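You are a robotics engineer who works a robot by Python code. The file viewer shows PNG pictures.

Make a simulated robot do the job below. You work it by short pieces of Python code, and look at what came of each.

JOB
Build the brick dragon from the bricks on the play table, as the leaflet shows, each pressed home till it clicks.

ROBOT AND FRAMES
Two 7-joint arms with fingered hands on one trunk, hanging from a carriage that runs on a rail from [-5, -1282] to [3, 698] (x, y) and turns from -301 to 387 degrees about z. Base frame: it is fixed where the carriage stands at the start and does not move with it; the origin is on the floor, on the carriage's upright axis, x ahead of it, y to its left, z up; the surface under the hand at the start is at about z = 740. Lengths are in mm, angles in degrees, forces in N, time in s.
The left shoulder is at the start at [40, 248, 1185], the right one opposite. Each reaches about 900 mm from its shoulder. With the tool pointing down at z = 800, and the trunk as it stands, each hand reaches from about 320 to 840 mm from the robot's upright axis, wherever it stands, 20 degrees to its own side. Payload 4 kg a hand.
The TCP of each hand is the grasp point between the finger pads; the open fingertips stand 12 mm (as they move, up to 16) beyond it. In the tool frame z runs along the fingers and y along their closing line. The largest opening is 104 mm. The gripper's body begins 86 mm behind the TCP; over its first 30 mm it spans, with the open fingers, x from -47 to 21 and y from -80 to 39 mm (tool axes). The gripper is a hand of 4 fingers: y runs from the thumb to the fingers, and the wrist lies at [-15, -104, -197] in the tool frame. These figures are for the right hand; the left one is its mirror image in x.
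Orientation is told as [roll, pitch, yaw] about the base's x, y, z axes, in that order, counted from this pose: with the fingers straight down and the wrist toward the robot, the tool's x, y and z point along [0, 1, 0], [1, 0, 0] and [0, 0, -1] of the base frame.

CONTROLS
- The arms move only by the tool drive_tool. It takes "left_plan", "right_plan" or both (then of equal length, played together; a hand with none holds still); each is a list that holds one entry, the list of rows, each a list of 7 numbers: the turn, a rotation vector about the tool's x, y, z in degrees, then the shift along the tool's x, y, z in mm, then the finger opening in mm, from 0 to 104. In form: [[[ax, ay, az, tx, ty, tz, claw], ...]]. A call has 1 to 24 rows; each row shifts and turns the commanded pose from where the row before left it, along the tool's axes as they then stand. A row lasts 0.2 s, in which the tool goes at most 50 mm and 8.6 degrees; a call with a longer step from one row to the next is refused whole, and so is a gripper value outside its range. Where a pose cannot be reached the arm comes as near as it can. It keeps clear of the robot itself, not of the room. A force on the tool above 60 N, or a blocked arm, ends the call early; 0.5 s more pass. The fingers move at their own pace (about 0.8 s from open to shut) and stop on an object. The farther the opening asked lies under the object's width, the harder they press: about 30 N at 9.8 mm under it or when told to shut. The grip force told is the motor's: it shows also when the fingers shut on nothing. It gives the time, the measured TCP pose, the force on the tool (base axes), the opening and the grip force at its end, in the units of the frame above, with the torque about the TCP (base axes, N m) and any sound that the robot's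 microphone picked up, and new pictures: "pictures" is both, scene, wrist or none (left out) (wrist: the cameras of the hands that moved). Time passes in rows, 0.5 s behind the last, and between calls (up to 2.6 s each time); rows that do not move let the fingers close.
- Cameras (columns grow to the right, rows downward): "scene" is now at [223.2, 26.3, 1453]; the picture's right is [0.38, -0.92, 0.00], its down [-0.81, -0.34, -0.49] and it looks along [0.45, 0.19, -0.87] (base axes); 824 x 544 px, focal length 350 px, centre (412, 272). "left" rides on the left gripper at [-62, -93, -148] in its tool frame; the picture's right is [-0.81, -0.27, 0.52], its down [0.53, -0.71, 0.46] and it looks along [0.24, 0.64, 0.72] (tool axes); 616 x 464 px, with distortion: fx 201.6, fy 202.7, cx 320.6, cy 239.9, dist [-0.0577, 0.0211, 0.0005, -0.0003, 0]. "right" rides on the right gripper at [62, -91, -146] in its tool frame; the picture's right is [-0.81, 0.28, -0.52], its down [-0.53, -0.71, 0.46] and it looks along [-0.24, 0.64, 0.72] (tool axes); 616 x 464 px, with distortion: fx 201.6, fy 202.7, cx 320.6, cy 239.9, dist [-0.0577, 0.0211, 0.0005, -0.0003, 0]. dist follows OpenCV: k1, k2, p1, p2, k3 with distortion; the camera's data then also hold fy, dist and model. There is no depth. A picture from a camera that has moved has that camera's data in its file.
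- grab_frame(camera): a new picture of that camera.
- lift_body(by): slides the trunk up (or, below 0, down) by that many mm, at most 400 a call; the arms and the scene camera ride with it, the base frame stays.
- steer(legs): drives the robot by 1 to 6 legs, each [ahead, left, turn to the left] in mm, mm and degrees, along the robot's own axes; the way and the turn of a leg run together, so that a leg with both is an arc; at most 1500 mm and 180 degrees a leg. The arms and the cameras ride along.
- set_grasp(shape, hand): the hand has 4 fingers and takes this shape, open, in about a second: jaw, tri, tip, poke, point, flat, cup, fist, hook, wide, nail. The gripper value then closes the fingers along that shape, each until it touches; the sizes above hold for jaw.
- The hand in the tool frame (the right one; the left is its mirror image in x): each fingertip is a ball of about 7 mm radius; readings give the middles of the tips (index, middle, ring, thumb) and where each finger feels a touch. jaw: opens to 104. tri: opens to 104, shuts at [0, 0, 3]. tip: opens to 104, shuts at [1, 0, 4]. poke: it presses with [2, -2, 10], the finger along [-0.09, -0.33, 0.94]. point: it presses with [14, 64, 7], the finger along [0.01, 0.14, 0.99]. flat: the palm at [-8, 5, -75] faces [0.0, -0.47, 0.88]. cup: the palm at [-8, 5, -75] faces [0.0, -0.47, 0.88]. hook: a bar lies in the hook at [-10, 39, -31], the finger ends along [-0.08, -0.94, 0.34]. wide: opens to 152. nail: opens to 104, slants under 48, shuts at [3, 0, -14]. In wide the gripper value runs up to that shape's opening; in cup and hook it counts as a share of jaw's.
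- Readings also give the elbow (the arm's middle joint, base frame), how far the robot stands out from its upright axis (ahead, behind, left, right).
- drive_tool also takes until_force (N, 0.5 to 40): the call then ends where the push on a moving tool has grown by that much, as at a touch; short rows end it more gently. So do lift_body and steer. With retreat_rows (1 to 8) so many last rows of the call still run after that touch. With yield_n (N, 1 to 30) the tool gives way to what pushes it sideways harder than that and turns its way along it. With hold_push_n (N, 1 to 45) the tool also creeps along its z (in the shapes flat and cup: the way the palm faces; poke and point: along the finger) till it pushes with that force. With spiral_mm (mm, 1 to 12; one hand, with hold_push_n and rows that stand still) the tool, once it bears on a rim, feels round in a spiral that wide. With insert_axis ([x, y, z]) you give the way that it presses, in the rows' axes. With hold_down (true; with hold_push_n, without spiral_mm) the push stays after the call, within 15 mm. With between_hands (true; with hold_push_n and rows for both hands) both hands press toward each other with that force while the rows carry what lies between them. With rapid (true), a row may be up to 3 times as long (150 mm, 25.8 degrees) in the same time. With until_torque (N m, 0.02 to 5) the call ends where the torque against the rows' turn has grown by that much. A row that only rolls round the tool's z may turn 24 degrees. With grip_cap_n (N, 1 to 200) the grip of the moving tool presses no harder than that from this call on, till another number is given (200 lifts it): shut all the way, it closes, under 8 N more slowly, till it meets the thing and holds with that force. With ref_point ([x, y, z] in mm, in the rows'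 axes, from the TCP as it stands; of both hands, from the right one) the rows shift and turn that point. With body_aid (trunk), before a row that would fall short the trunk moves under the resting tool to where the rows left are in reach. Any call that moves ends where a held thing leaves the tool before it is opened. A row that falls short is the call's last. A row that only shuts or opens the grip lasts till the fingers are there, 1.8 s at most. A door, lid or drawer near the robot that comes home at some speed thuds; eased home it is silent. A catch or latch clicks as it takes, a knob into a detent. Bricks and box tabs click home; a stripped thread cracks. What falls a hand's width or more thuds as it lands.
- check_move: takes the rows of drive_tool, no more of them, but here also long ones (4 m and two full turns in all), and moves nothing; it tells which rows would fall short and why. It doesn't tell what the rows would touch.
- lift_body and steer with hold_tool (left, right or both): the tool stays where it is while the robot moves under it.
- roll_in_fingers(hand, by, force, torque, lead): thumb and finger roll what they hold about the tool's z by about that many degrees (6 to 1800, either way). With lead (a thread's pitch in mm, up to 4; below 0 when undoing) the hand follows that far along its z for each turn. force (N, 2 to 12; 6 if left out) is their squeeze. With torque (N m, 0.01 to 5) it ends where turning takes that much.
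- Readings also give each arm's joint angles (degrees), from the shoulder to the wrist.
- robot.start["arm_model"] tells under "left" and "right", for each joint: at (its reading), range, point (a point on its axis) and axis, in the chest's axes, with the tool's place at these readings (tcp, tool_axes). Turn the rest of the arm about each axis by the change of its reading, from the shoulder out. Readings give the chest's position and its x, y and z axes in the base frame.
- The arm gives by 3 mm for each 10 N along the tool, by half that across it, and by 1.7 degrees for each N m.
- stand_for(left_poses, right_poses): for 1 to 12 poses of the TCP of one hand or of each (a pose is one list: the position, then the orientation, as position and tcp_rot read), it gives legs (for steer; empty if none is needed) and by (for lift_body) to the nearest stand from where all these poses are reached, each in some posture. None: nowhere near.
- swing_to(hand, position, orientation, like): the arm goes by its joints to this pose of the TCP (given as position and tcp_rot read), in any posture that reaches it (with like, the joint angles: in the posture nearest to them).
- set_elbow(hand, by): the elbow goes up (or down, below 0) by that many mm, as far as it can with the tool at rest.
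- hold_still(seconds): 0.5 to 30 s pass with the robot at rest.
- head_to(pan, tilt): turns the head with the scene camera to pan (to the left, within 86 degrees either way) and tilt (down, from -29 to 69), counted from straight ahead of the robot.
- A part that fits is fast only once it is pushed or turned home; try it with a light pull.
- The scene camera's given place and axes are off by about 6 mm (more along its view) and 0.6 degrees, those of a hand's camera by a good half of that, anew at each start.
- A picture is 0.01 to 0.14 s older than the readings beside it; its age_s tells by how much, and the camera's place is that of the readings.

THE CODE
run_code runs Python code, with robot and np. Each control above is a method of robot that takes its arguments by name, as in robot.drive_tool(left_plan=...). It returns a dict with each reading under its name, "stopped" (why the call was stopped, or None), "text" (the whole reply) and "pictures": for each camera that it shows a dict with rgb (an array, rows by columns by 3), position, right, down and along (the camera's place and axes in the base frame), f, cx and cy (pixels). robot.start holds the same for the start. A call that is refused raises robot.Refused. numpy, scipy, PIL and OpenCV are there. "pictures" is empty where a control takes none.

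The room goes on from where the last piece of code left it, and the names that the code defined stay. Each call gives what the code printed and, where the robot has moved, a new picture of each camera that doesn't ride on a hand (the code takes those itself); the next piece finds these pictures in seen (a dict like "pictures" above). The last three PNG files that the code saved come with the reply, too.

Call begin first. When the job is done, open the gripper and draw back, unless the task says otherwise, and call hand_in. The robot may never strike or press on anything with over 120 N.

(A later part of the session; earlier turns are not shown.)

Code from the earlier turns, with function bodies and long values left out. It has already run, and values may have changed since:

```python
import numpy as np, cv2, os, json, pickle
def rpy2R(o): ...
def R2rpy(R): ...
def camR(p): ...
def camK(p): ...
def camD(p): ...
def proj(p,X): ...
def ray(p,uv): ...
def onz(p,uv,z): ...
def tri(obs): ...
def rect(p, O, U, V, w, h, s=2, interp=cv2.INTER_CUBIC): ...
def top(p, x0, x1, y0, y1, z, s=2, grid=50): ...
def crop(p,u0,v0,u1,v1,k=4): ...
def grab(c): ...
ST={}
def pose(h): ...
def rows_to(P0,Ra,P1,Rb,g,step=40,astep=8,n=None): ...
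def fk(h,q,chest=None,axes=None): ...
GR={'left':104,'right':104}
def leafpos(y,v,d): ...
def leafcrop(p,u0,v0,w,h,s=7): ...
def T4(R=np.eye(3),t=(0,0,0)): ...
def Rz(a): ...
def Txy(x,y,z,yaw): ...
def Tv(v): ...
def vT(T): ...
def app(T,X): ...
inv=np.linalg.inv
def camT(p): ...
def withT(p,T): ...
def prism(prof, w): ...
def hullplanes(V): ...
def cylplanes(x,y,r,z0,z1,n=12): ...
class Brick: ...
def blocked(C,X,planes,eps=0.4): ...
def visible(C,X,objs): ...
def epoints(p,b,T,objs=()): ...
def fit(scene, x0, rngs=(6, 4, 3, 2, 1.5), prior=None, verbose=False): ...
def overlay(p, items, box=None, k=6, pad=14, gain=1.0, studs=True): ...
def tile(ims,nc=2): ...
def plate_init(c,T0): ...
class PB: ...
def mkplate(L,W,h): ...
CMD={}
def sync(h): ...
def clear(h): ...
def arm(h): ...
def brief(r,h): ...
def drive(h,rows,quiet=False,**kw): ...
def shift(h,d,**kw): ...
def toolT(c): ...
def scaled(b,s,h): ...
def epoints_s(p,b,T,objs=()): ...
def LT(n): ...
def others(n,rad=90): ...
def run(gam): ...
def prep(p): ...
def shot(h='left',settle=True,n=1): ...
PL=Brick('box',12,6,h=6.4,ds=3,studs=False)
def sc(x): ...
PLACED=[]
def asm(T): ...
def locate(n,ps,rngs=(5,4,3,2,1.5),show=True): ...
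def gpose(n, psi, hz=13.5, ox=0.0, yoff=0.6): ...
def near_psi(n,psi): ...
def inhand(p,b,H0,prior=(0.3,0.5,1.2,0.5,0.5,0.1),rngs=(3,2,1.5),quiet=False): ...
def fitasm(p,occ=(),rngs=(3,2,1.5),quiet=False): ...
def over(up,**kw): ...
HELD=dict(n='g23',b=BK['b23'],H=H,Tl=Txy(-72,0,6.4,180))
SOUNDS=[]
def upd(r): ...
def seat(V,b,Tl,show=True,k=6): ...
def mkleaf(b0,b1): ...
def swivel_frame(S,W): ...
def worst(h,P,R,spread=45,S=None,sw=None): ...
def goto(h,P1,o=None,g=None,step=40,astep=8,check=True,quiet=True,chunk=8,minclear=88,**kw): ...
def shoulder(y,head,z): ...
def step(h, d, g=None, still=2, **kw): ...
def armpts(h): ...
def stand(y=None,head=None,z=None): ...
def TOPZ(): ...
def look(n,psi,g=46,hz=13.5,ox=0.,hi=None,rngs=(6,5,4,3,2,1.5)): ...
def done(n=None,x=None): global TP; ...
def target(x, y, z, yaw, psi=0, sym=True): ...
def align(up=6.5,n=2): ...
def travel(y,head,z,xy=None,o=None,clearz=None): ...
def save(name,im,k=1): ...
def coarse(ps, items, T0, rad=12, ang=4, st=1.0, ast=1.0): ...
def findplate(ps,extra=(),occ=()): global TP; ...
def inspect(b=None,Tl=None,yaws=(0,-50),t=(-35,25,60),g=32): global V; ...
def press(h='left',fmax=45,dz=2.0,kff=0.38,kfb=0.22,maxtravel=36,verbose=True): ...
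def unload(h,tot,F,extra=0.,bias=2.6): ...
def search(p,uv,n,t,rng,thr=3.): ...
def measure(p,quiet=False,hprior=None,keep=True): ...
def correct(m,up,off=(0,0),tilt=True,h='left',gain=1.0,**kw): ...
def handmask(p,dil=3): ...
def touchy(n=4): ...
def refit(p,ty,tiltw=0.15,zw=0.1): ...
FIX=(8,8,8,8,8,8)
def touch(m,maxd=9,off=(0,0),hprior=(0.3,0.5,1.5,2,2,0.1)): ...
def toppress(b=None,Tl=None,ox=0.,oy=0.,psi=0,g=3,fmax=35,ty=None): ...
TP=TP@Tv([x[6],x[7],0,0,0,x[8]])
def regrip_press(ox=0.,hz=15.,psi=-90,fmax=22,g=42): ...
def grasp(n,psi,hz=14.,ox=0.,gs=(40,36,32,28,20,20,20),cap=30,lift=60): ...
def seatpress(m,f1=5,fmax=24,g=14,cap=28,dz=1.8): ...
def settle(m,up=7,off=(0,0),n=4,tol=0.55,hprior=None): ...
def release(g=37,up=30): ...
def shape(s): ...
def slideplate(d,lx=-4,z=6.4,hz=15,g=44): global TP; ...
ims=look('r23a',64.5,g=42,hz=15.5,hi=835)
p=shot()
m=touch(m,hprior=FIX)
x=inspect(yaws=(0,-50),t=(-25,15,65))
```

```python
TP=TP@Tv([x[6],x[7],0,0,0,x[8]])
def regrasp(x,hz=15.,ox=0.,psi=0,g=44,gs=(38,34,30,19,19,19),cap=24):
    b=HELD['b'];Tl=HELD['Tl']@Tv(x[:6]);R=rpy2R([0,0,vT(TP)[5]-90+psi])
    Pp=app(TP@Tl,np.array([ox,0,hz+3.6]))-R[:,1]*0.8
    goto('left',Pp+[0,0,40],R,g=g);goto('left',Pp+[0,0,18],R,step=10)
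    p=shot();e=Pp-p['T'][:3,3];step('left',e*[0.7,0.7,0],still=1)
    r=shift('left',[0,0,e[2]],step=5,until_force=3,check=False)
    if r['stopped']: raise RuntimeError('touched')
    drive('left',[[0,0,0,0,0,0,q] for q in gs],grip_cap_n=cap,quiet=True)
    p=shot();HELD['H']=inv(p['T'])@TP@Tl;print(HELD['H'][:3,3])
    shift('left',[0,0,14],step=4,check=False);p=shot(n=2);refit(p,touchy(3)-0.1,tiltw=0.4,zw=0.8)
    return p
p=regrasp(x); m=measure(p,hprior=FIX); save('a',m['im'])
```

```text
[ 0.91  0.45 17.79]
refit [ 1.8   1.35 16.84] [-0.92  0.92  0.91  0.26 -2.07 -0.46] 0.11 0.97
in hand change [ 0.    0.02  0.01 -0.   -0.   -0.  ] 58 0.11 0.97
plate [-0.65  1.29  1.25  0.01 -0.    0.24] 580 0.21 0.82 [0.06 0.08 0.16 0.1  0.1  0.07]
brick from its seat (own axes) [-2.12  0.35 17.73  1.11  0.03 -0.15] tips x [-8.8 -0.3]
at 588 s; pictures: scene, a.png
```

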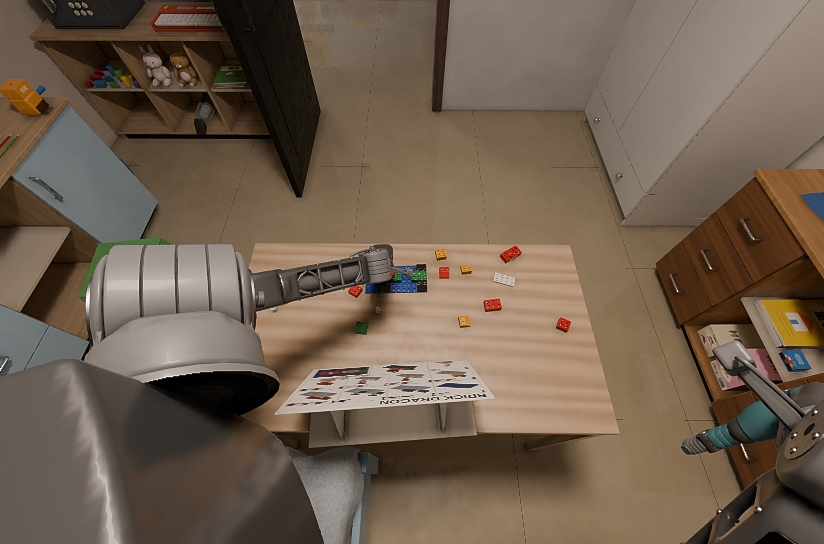

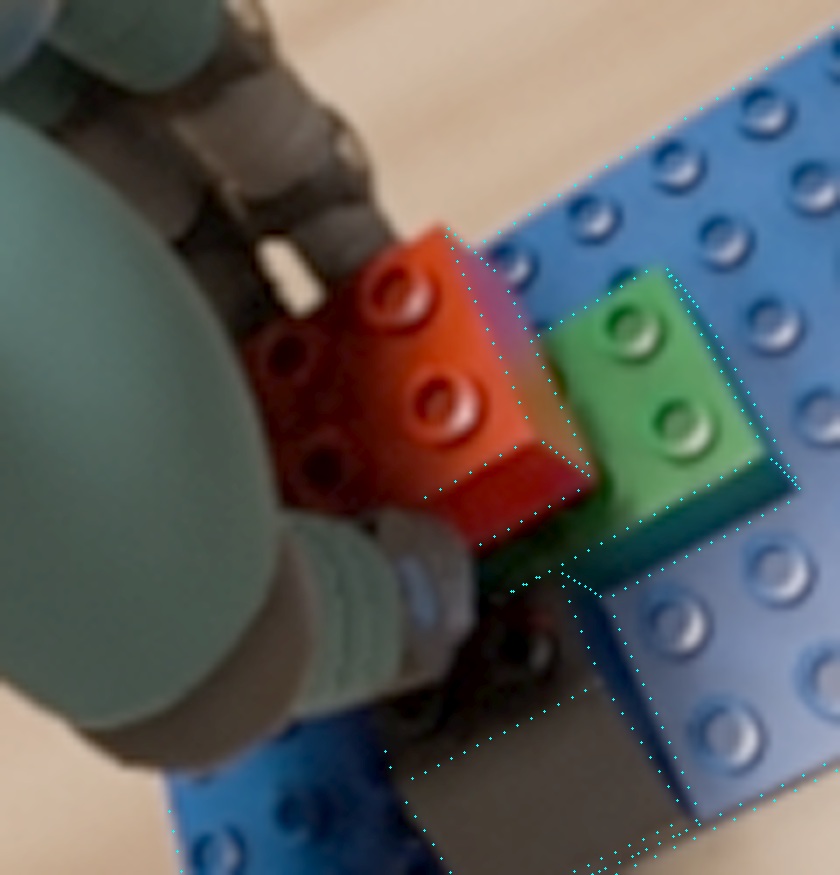

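```python
correct(m,7,gain=0.7,step=5); m=measure(shot(),hprior=FIX); m=settle(m,off=(-0.3,0),n=3)
m=touch(m,off=(-0.3,0),hprior=(0.4,0.4,2,2,2,0.4))
r=drive('left',[[0,0,0,0,0,0,14]]*2,grip_cap_n=32,quiet=True)
z0=ST['left_position']
r=drive('left',[[0,0,0,0,0,0,14]]*4,hold_push_n=22,spiral_mm=2); print(z0)
m=measure(shot(),hprior=(0.4,0.4,0.6,1,1,0.4)); save('a',m['im'])
```

```text
in hand change [-0.02  0.02  0.01 -0.   -0.01  0.01] 55 0.12 0.93
plate [-0.47  0.99  0.09 -0.    0.    0.27] 581 0.21 0.82 [0.05 0.08 0.15 0.09 0.09 0.06]
brick from its seat (own axes) [-0.8   0.56  6.79  0.17  0.09 -0.19] tips x [-8.4 -0.3]
brick from its seat (own axes) [ 0.26  0.47  6.69  0.19  0.09 -0.16] tips x [-8.4 -0.3]
brick from its seat (own axes) [ 0.18 -0.57  7.62  0.08  0.11  0.31] tips x [-8.4 -0.3]
brick from its seat (own axes) [-0.76  1.43  7.58  0.14  0.14 -0.16] tips x [-8.4 -0.3]
left P [659.8, 416.4, 785.7] o [0.0, 1.2, 1.4] F [0.1, -0.2, -0.2] M [0.03, 0.0, 0.03] w 26.3 gf 23.4 stop stopped in row 8 (left hand): the force on the tool changed by as much as was asked; the commanded pose now lies on the row's line, as far along as the tool got
    | left_touch: [[-7.8, 16.6, 4.3], [10.6, 16.8, 3.5], -, [0.0, -15.0, 2.9]]
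    | stopped in row 8 (left hand): the force on the tool changed by as much as was asked; the commanded pose now lies on the row's line, as far along as the tool got
in hand change [ 0.1  -0.03 -0.02  0.11 -0.04  0.71] 53 0.21 0.81
plate [0.21 0.44 0.4  0.02 0.01 0.24] 567 0.2 0.83 [0.05 0.08 0.14 0.09 0.09 0.06]
brick from its seat (own axes) [ 0.79 -1.12  3.59  0.23  0.05  0.54] tips x [-8.4 -0.3]
left P [661.8, 419.7, 784.7] o [0.0, 1.1, 1.4] F [0.3, 1.3, 3.3] M [0.03, 0.0, -0.01] w 24.2 gf 30.3 stop None
    | left_mean force: [-0.94, 0.39, 4.81]
    | left_touch: [[-9.8, 15.8, 3.7], [9.4, 15.8, 2.4], -, [0.2, -16.0, 1.6]]
    | right_mean force: [0.03, -0.06, 0.03]
    | the left tool went since the first touch: [0.5, 1.9, 0.3]
[659.8, 416.4, 785.8]
in hand change [ 0.02 -0.2  -0.3   0.33 -0.09 -0.46] 51 0.16 0.82
plate [ 0.1  -1.08  0.44  0.    0.01 -0.7 ] 382 0.77 0.41 [0.12 0.15 0.35 0.11 0.11 0.11]
brick from its seat (own axes) [-1.23 -1.25  2.45  0.48  0.1   0.28] tips x [-9.7  0.1]
at 613 s; pictures: scene, b.png, a.png
```

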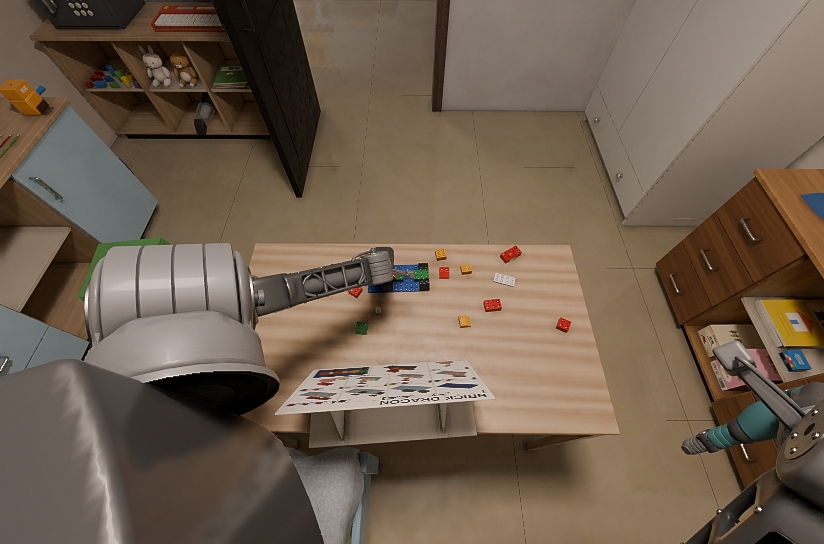

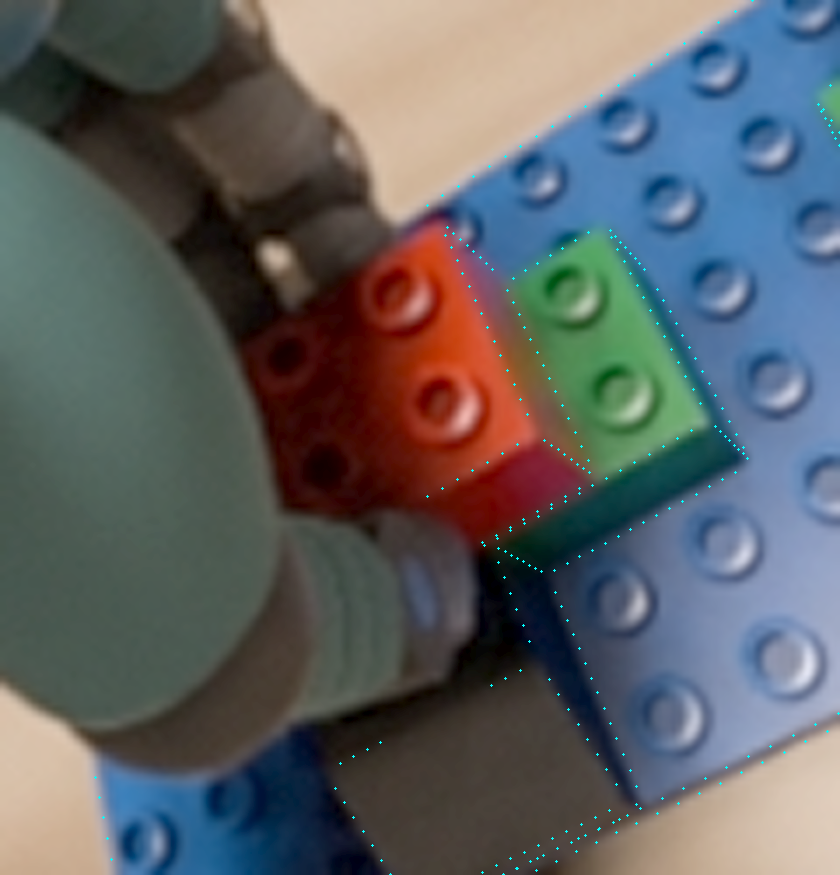

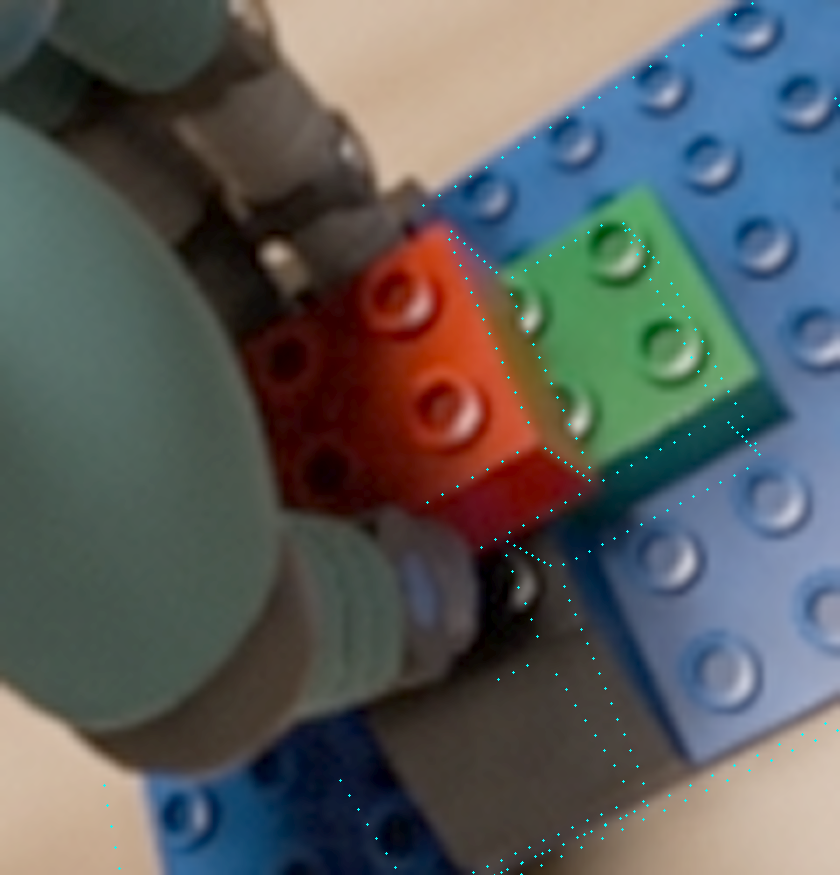

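```python
sync('left'); shift('left',[0,0,14],step=4,check=False); sync('left')
r=drive('left',[[0,0,0,0,0,0,14]]*2,grip_cap_n=26,quiet=True)
p=shot(n=2); refit(p,touchy(3)-0.1,tiltw=0.6,zw=0.8); findplate([p],occ=[(HELD['b'],p['T']@HELD['H'])])
def cycle(m,hover,off=(0,0),gain=1.0,lift=4.,tilt=False,h='left'):
    e=m['e'].copy();want=np.r_[off[0],off[1],hover,0,0,0]
    if not tilt: want[3:5]=e[3:5]
    if abs(e[5])<0.5: want[5]=e[5]
    Td=m['Tt']@Tv(e+(want-e)*np.array([gain,gain,1,1,1,1]))
    D=inv(m['p']['T'])@Td@inv(m['H']);P,R=CMD[h];Tn=T4(R,P)@D;P1,R1=Tn[:3,3],Tn[:3,:3];g=GR[h]
    top_=P1+[0,0,lift]
    rows=rows_to(P,R,top_,R1,g,step=5)+[[0,0,0,0,0,0,g]]+rows_to(top_,R1,P1,R1,g,n=3)+[[0,0,0,0,0,0,g]]
    r=upd(robot.drive_tool(**{h+'_plan':[rows]}));CMD[h]=(P1,R1)
    if r['stopped'] or np.linalg.norm(r[h+'_wrist_force'])>3.5: print('  cycle',r['stopped'],r[h+'_wrist_force'])
def home(m,hover=5.3,off=(0,0),tol=0.33,n=7,hprior=None,tilt=True):
    hp=FIX if hprior is None else hprior
    for i in range(n):
        cycle(m,hover,off,gain=0.6 if i==0 else 0.9,tilt=tilt and i==0);m=measure(shot(settle=True),hprior=hp,quiet=True)
        if np.hypot(*(m['e'][:2]-off))<tol and abs(m['e'][5])<0.8 and abs(m['e'][2]-hover)<1.3: break
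    return m
m=measure(p,hprior=FIX); m=home(m); save('a',m['im'])
```

```text
refit [ 0.99  0.47 16.49] [ 0.81 -0.87  0.36  0.28  0.43  0.68] 0.16 0.87
plate moved [-6.25 -2.79  0.97] now [665.54 389.16  92.4 ] 0.25 0.84
in hand change [-0.    0.01  0.    0.    0.   -0.  ] 53 0.16 0.87
plate [ 0.11  0.2   0.61 -0.   -0.01 -0.01] 587 0.19 0.83 [0.06 0.09 0.16 0.1  0.09 0.07]
brick from its seat (own axes) [-6.03 -3.71 14.82  0.42  0.53 -0.26] tips x [-9.7 -0.2]
brick from its seat (own axes) [-2.05 -1.37  7.43  0.42  0.02 -0.25] tips x [-9.7 -0.2]
brick from its seat (own axes) [-0.94  0.    4.42  0.4   0.08 -0.22] tips x [-9.7 -0.2]
brick from its seat (own axes) [ 0.07 -0.46  5.65  0.39  0.06 -0.26] tips x [-9.7 -0.2]
brick from its seat (own axes) [-0.19 -0.45  5.62  0.39  0.06 -0.25] tips x [-9.7 -0.2]
brick from its seat (own axes) [ 0.74 -0.02  5.22  0.42  0.09 -0.25] tips x [-9.7 -0.2]
brick from its seat (own axes) [-0.47 -0.21  5.88  0.38  0.07 -0.25] tips x [-9.7 -0.2]
brick from its seat (own axes) [ 0.46 -0.47  5.    0.38  0.08 -0.23] tips x [-9.7 -0.2]
at 630 s; pictures: scene, a.png
```

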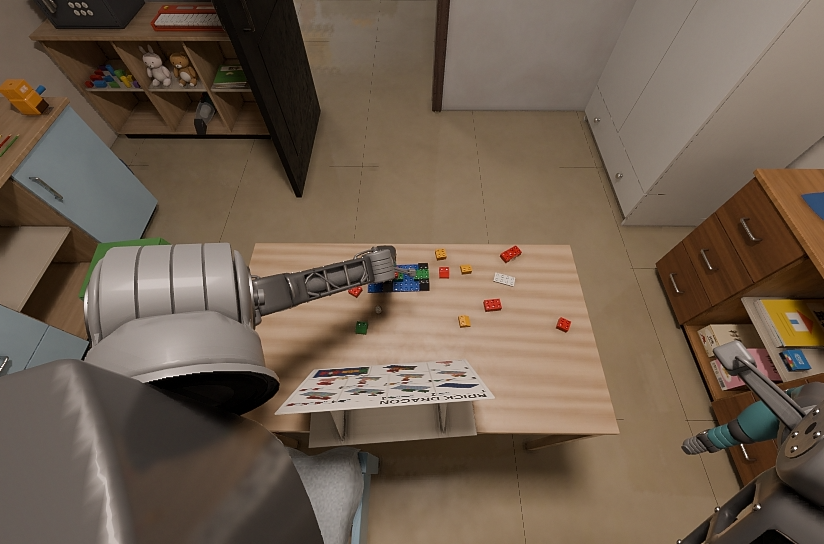

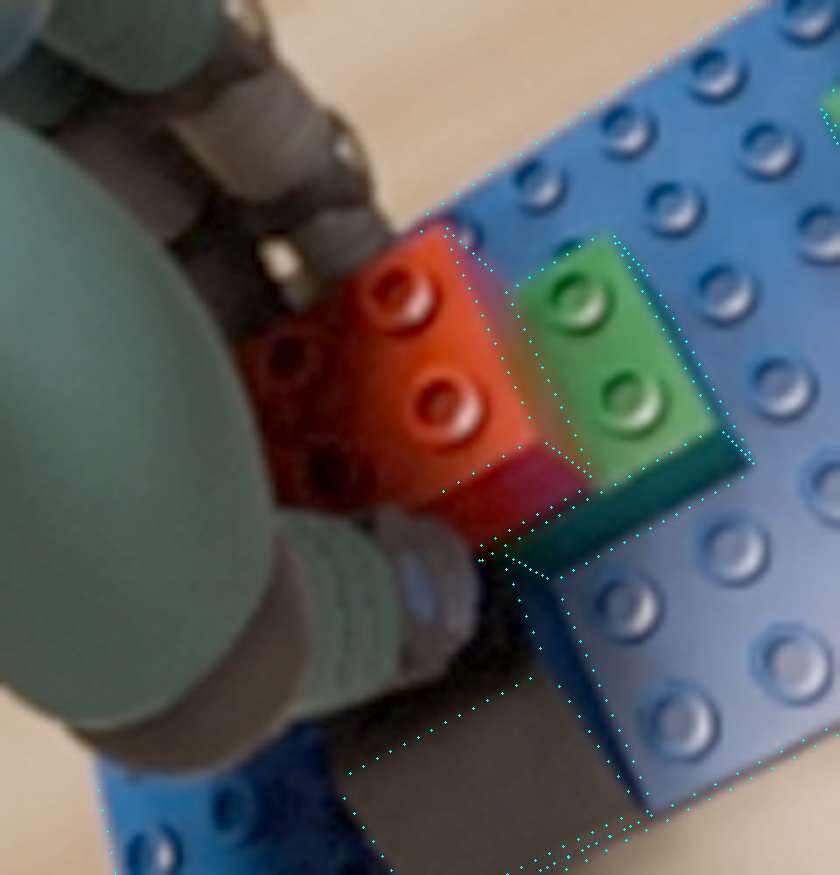

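```python
def home(m,hover=5.0,off=(0,0),tol=0.38,n=8,hprior=None,tilt=True):
    hp=FIX if hprior is None else hprior
    for i in range(n):
        d=np.hypot(*(m['e'][:2]-off))
        cycle(m,hover if d<2 else hover+1.5,off,gain=0.5 if d<0.9 else 0.75,tilt=tilt and i==0);m=measure(shot(settle=True),hprior=hp,quiet=True)
        if np.hypot(*(m['e'][:2]-off))<tol and abs(m['e'][5])<0.8 and abs(m['e'][2]-hover)<1.3: break
    return m
def land(f=2.5,hprior=(0.5,0.5,2,2,2,0.5),h='left'):
    tot=np.zeros(3)
    for i in range(8):
        F,r=step(h,np.array([0,0,-0.8]));tot[2]-=0.8
        if F[2]>f: break
    print('  landed after',tot[2],F.round(1));m=measure(shot(),hprior=hprior);save('b',m['im']);return m,tot,F
def press(h='left',fmax=45,dz=2.0,kff=0.38,kfb=0.22,maxtravel=36,verbose=True):
    n0=len(SOUNDS);S=fk(h,ST[h+'_joint angles'])[2][1];u=(S-CMD[h][0])*[1,1,0];u/=np.linalg.norm(u)
    F=np.array(ST.get(h+'_mean force',ST[h+'_wrist_force']),float)*[0,0,1];tot=np.zeros(3);log=[];z0=ST[h+'_position'][2]
    for i in range(30):
        z=min(dz,max(0.8,(fmax-F[2]+1)*0.5))
        d=np.array([0,0,-z])+(kff*z*u if F[2]>1.5 else 0)+np.clip(kfb*F*[1,1,0],-1,1)
        F,r=step(h,d);tot=tot+d;log.append('%.0f/%.1f(%.0f,%.0f)'%(F[2],r[h+'_position'][2]-z0,F[0],F[1]))
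        if any('click' in s[1] for s in SOUNDS[n0:]) or F[2]>=fmax or r['stopped'] or -tot[2]>maxtravel: break
    ok=any('click' in s[1] for s in SOUNDS[n0:])
    print('  press',' '.join(log));print('  CLICK' if ok else '  no click','cmd',tot.round(1),'P',r[h+'_position'],'M',r[h+'_moment'],'touch',r.get(h+'_touch'))
    return ok,tot,F
m=home(m,tilt=False); m,tot,F=land()
```

```text
brick from its seat (own axes) [ 0.27 -0.21  5.09 -0.03  0.05 -0.26] tips x [-9.7 -0.2]
  landed after -4.0 [-0.8  0.3  2.9]
in hand change [-0.39  0.4   0.01  0.06 -0.14  0.53] 52 0.15 0.83
plate [-0.01  0.18  0.06  0.01 -0.02  0.25] 590 0.23 0.82 [0.05 0.08 0.14 0.09 0.09 0.06]
brick from its seat (own axes) [-0.33  0.89  2.97 -0.02 -0.09  0.17] tips x [-9.7 -0.2]
at 636 s; pictures: scene, b.png
```

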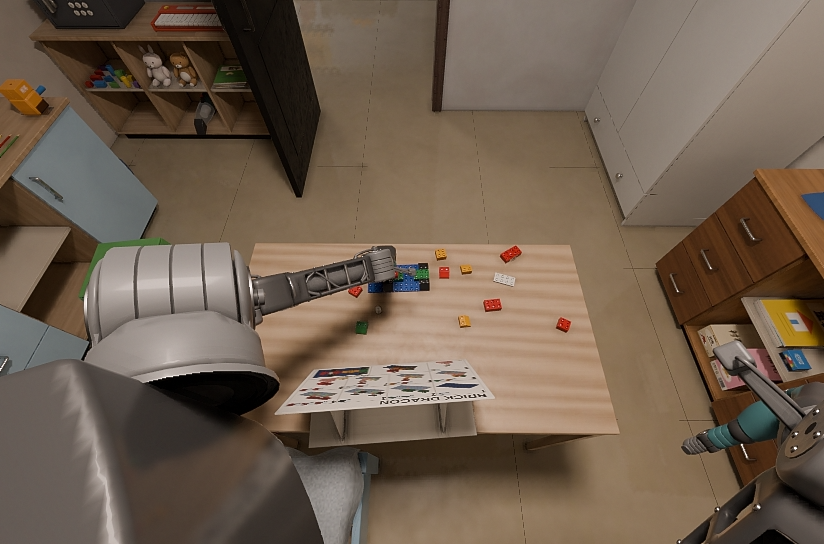

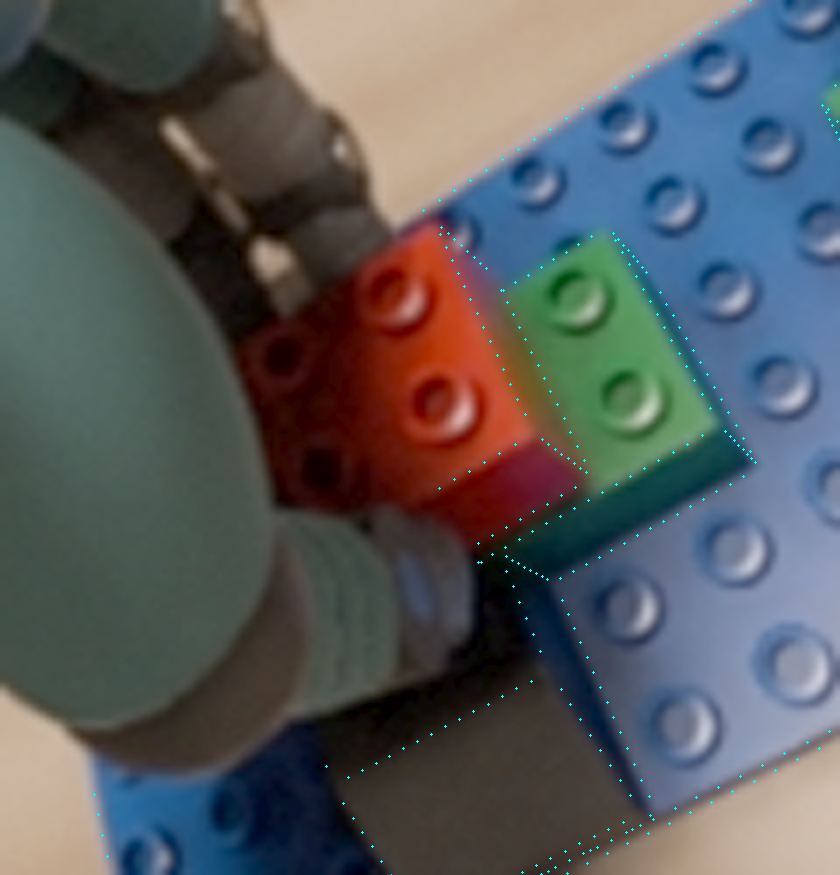

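```python
r=drive('left',[[0,0,0,0,0,0,14]]*2,grip_cap_n=34,quiet=True)
ok,t2,F=press(fmax=22); tot=tot+t2
m=measure(shot(),hprior=(0.4,0.4,0.8,1,1,0.4)); save('a',m['im'])
```

```text
press 7/0.4(-1,1) 11/-0.1(-1,1) 13/-0.9(-1,1) 15/-2.5(0,1) 16/-3.8(0,1) 20/-4.0(1,2) 24/-4.1(0,2)
  no click cmd [ -5.3   3.2 -13.4] P [665.5, 411.6, 780.0] M [-0.04, 0.2, 0.06] touch [[-7.9, 17.1, 3.5], [7.9, 16.9, 2.5], None, [-0.7, -17.4, 3.8]]
in hand change [-0.3   1.36  0.03  0.15 -0.48  0.11] 52 0.19 0.87
plate [-1.03 -0.47 -0.    0.03 -0.01  0.02] 578 0.23 0.82 [0.05 0.08 0.14 0.09 0.09 0.06]
brick from its seat (own axes) [-0.45  1.43 -1.14  0.24 -0.76  0.05] tips x [-8.1 -1.2]
at 642 s; pictures: scene, a.png
```

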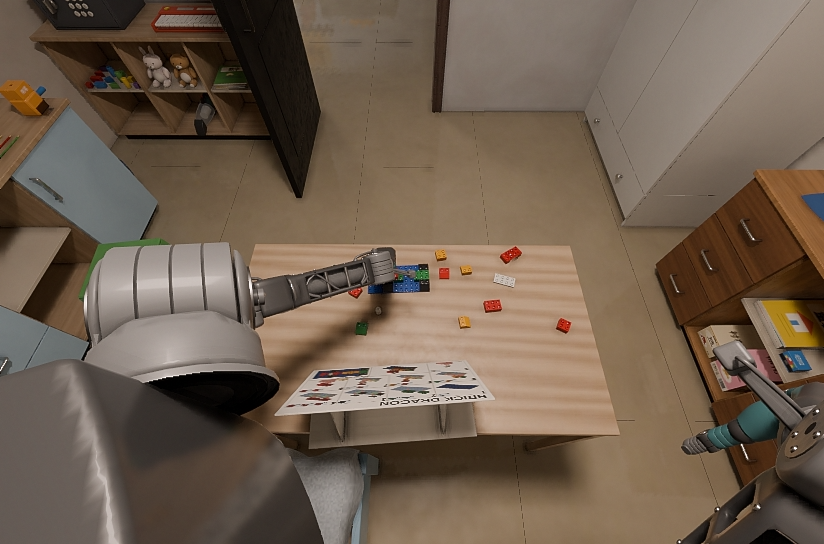

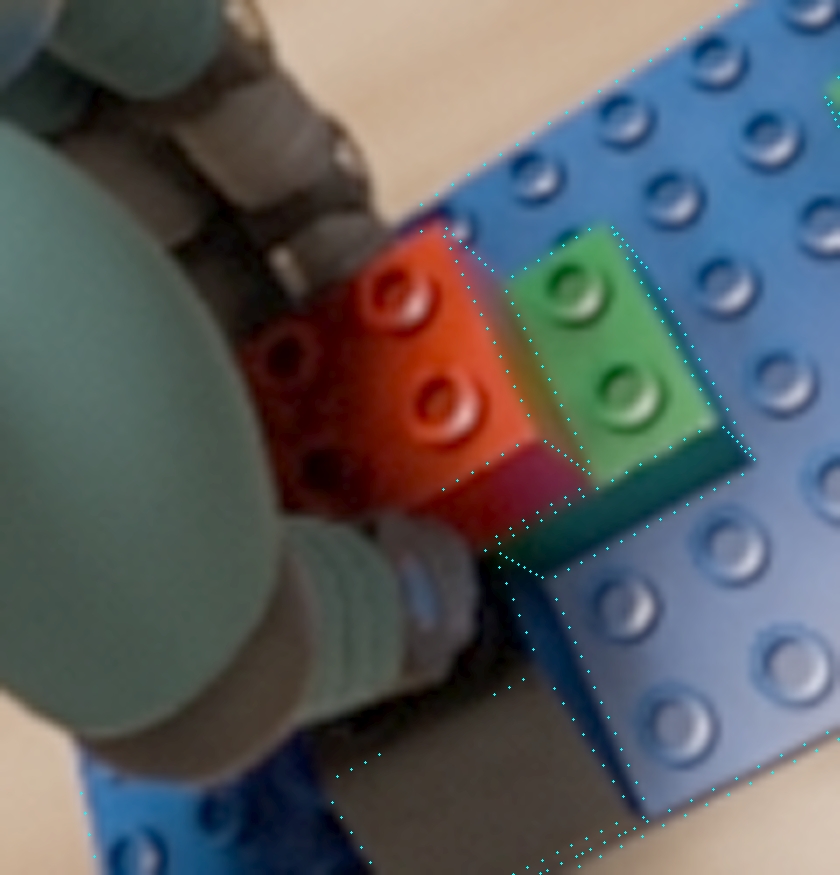

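```python
unload('left',tot,F); release()
x=inspect(yaws=(0,-50),t=(-25,15,65)); TP=TP@Tv([x[6],x[7],0,0,0,x[8]])
if abs(x[2])<2 and np.hypot(x[0],x[1])<0.8:
    ok=toppress(fmax=32,ty=6)
```

```text
unload 17(-1,2) 9(-1,-0) 2(0,-1) 0(-0,0) moved [0.1 1.  0.8]
  open: F [0.9, -0.6, 1.0] None
plate moved [ 0.1   0.03 -0.31] now [665.51 389.26  92.09] 0.39 0.71
seat [ 0.26  0.61 -0.94 -0.91 -0.92  0.11] sd [0.23 0.3  0.42 0.58 0.77 0.4 ] plate [0.23 0.19 0.16] 0.2 0.86
  tips [[-8.8, 8.3, 3.8], [9.2, 8.7, 4.5], [25.0, -6.9, -55.7], [-0.2, -10.7, 3.1]] off [-0.63 -0.67 -0.  ]
left P [658.8, 411.8, 798.4] o [0.2, 0.2, 2.3] F [-0.4, -0.2, 2.0] M [-0.01, -0.02, -0.02] w 4.2 gf 0.1 stop stopped in row 12 (left hand): the force on the tool changed by as much as was asked; the commanded pose now lies on the row's line, as far along as the tool got
    | left_touch: [[-13.0, 11.2, 8.9], -, -, [0.3, -4.7, 9.1]]
    | stopped in row 12 (left hand): the force on the tool changed by as much as was asked; the commanded pose now lies on the row's line, as far along as the tool got
  ** SOUND 663.6 heard: click
  press 3/-1.1(-1,0) 6/-1.9(-1,0) 9/-1.7(-2,0) 12/-1.9(-1,1) 16/-1.8(-1,2) 20/-2.2(-1,2)
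  CLICK cmd [ -4.9   1.8 -12. ] P [659.4, 411.3, 796.2] M [0.01, -0.14, 0.01] touch [[-5.9, 9.1, 11.0], [11.5, 9.3, 9.6], None, [-0.3, -5.2, 7.5]]
  unload 17(-4,2) 11(-3,0) 4(-1,0) 1(0,0) moved [0.9 0.1 5.1]
at 669 s; pictures: scene, a.png
```

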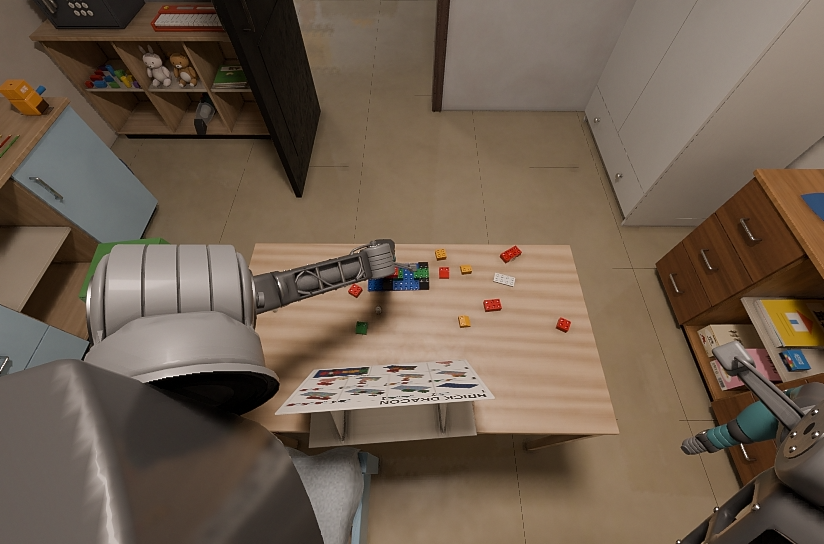

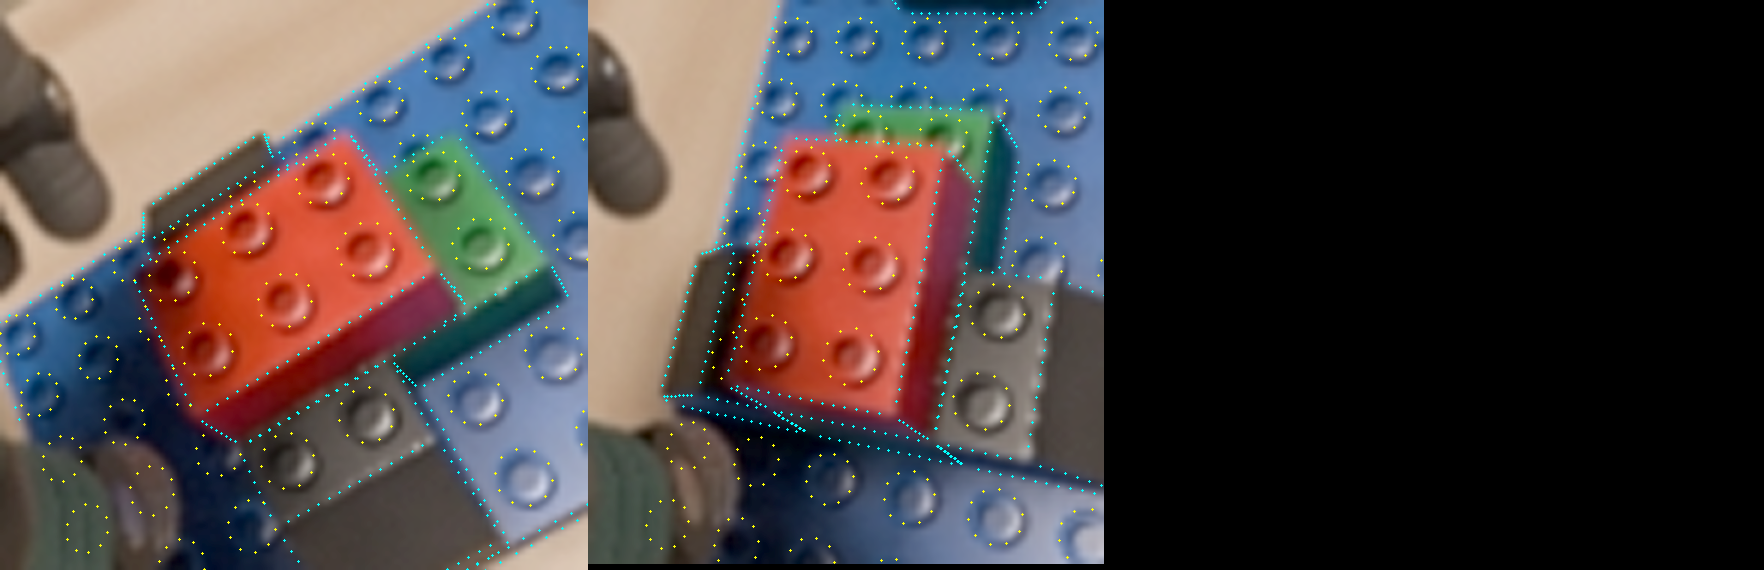

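```python
done()
W=[]
for o,t in [([0,0,20],[-40,45,75]),([0,0,-30],[-45,50,65]),([0,0,-80],[-45,50,65]),([0,0,-130],[-30,45,70])]:
    R=rpy2R(o); P=app(TP,np.array([0,0,25.]))-R@np.array(t,float); goto('left',P,R,g=32); W.append(shot(n=2))
arm('left'); findplate(W)
def layerfit(W):
    nv=len(W)
    def sc(x):
        out=[]
        for i,p in enumerate(W):
            Tp=TP@Tv([x[0],x[1],0,0,0,x[2]])@Tv(x[5+6*i:11+6*i])
            A=[(PL,Tp@np.diag([1,1,x[3]/6.4,1]))]+[(b,Tp@T4(t=[0,0,x[3]])@np.diag([1,1,x[4]/19.2,1])@T4(t=[0,0,-6.4])@Tl) for n,b,Tl in PLACED]
            out+=[(p,bb,T,[a for j,a in enumerate(A) if j!=k]) for k,(bb,T) in enumerate(A)]
        return out
    x,info=fit(sc,np.r_[0,0,0,6.4,19.2,np.zeros(6*nv)],rngs=(2,1.5,1.5),prior=lambda x:(x[5:].reshape(-1,6)*[1.2,1.2,1.2,6,6,6]).ravel())
    print(x[:5],info['sd'][:5],info['med'],info['inl']);print(x[5:].reshape(-1,6));S=sc(x);n=len(S)//nv
    return [overlay(W[i],[s[1:] for s in S[n*i:n*i+n]],k=4,gain=1.4,pad=14,studs=False) for i in range(nv)]
save('a',tile(layerfit(W)))
```

```text
placed 7 plate [665.31 389.48  92.25]
CHECK: left hand would fall short: row 7 (row 7: the arm is stretched; short by 5.0 mm and 6.0 degrees; the last pose is in reach with the trunk moved by -150.0 mm; with body_aid the robot looks for a place from which the rows are in reach)
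left fingertips at the last pose, as now bent (base frame): [[696.0, 392.0, 830.0], [709.0, 381.0, 830.0], [741.0, 393.0, 890.0], [733.0, 422.0, 831.0]]
Traceback (most recent call last):
  File "code82", line 5, in <module>
    R=rpy2R(o); P=app(TP,np.array([0,0,25.]))-R@np.array(t,float); goto('left',P,R,g=32); W.append(shot(n=2))
                                                                   ~~~~^^^^^^^^^^^^^^^^^
RuntimeError: out of reach
at 675 s; pictures: scene
```

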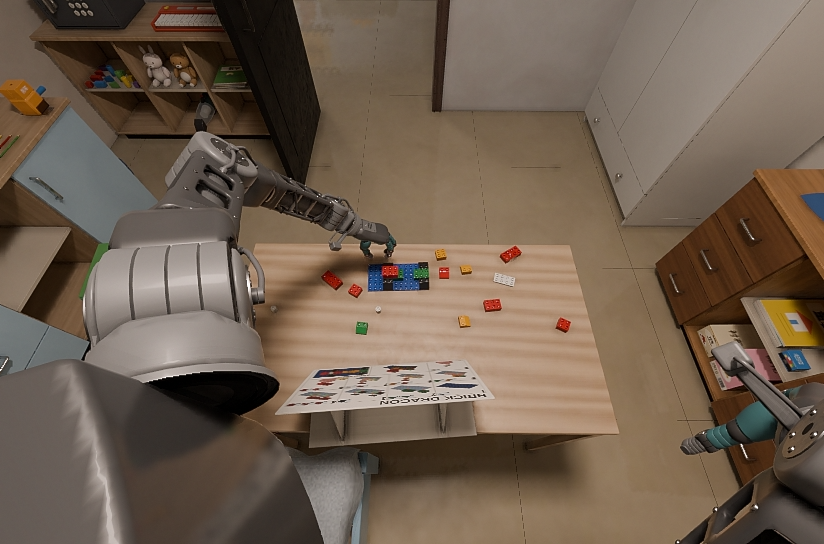

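```python
goto('left',[660,330,830],[0,0,-90]); W.append(shot(n=2))
goto('left',[640,520,830],[0,0,-60]); W.append(shot(n=2))
arm('left'); findplate(W)
def layerfit(W):
    nv=len(W)
    def sc(x):
        out=[]
        for i,p in enumerate(W):
            Tp=TP@Tv([x[0],x[1],0,0,0,x[2]])@Tv(x[5+6*i:11+6*i])
            A=[(PL,Tp@np.diag([1,1,x[3]/6.4,1]))]+[(b,Tp@T4(t=[0,0,x[3]])@np.diag([1,1,x[4]/19.2,1])@T4(t=[0,0,-6.4])@Tl) for n,b,Tl in PLACED]
            out+=[(p,bb,T,[a for j,a in enumerate(A) if j!=k]) for k,(bb,T) in enumerate(A)]
        return out
    x,info=fit(sc,np.r_[0,0,0,6.4,19.2,np.zeros(6*nv)],rngs=(2,1.5,1.5),prior=lambda x:(x[5:].reshape(-1,6)*[1.2,1.2,1.2,6,6,6]).ravel())
    print(x[:5],info['sd'][:5],info['med'],info['inl']);print(x[5:].reshape(-1,6));S=sc(x);n=len(S)//nv
    return [overlay(W[i],[s[1:] for s in S[n*i:n*i+n]],k=4,gain=1.4,pad=14,studs=False) for i in range(nv)]
save('a',tile(layerfit(W)[1:]))
```

```text
q [-56.3, 59.5, 2.4, 81.1, 29.4, 5.9, 38.6] elbow [ 472.  742. 1327.] leaflet 274 span 554
plate moved [-0.93 -5.49 -0.39] now [670.83 388.77  91.87] 0.38 0.71
[ 0.13  0.11 -0.07  7.05 19.17] [0.27 0.27 0.06 0.21 0.08] 0.19 0.83
[[ 0.17  0.13  0.18  0.01 -0.03 -0.04]
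 [-0.08  0.06 -0.09 -0.01  0.08  0.03]
 [-0.34  0.57 -0.11 -0.02 -0.05  0.01]
 [-0.02  0.1   0.84 -0.04  0.02  0.05]
 [ 0.28 -0.85  0.08  0.01 -0.   -0.05]]
at 679 s; pictures: scene, a.png
```

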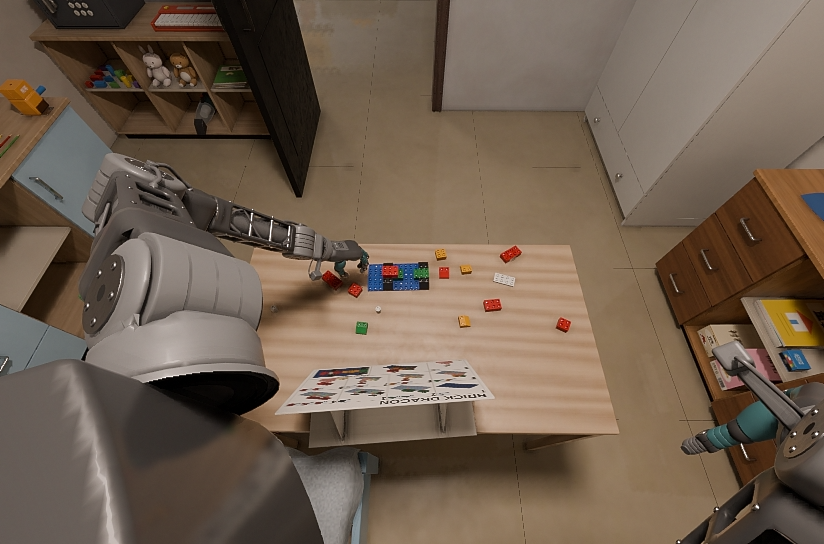

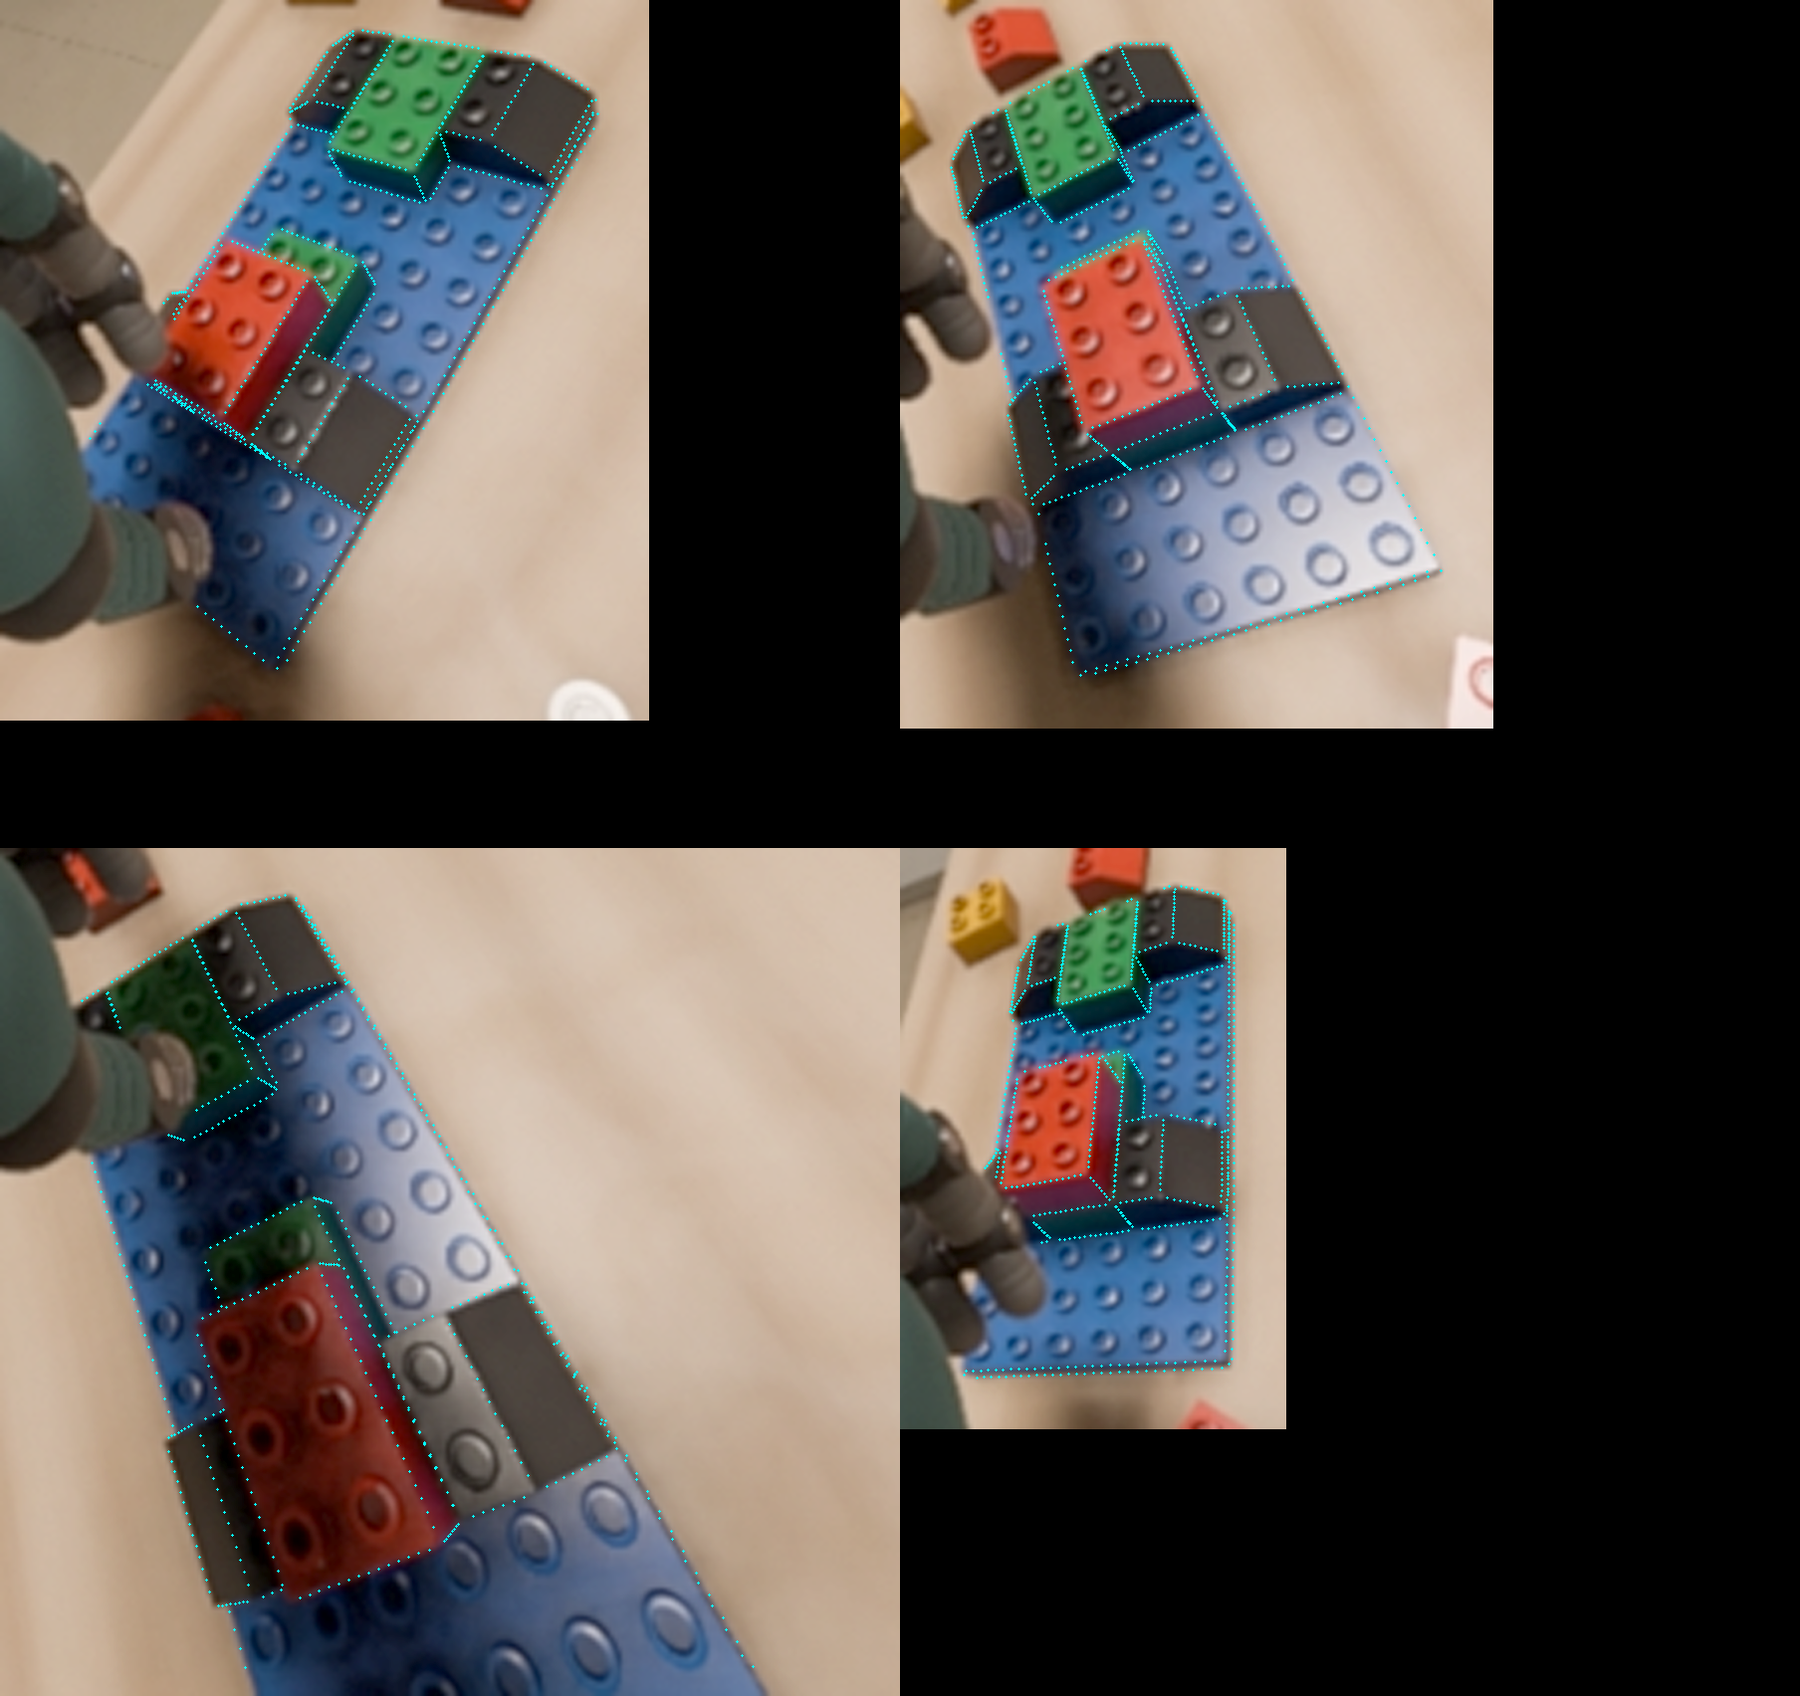

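```python
ZT=739.6; TP[2,3]=ZT
_unload=unload
def unload(h,tot,F,extra=0.,bias=1.3): return _unload(h,tot,F,extra,bias)
travel(200,-70,1425,xy=[660,480],o=[0,0,10])
shape('tip')
ims=look('rs',91,g=40,hz=15.5,ox=-2,hi=860); save('b',tile(ims,1))
grasp('rs',91,hz=15.5,ox=-2,cap=12,gs=(36,33,30,22,22,22))
```

```text
CHECK: left hand would fall short: row 6, 7, 8, 9 (row 6: joint 1, 5 at its end (1 is at the shoulder); short by 4.0 mm and 4.0 degrees; another posture of the arm reaches the last pose; with body_aid the robot looks for a place from which the rows are in reach)
left fingertips at the last pose, as now bent (base frame): [[684.0, 476.0, 889.0], [681.0, 494.0, 889.0], [649.0, 505.0, 949.0], [636.0, 477.0, 890.0]]
Traceback (most recent call last):
  File "code84", line 5, in <module>
    travel(200,-70,1425,xy=[660,480],o=[0,0,10])
    ~~~~~~^^^^^^^^^^^^^^^^^^^^^^^^^^^^^^^^^^^^^^
  File "code41", line 8, in travel
    goto('left',P,o); stand(y,head,z)
    ~~~~^^^^^^^^^^^^
RuntimeError: out of reach
at 682 s; pictures: scene
```

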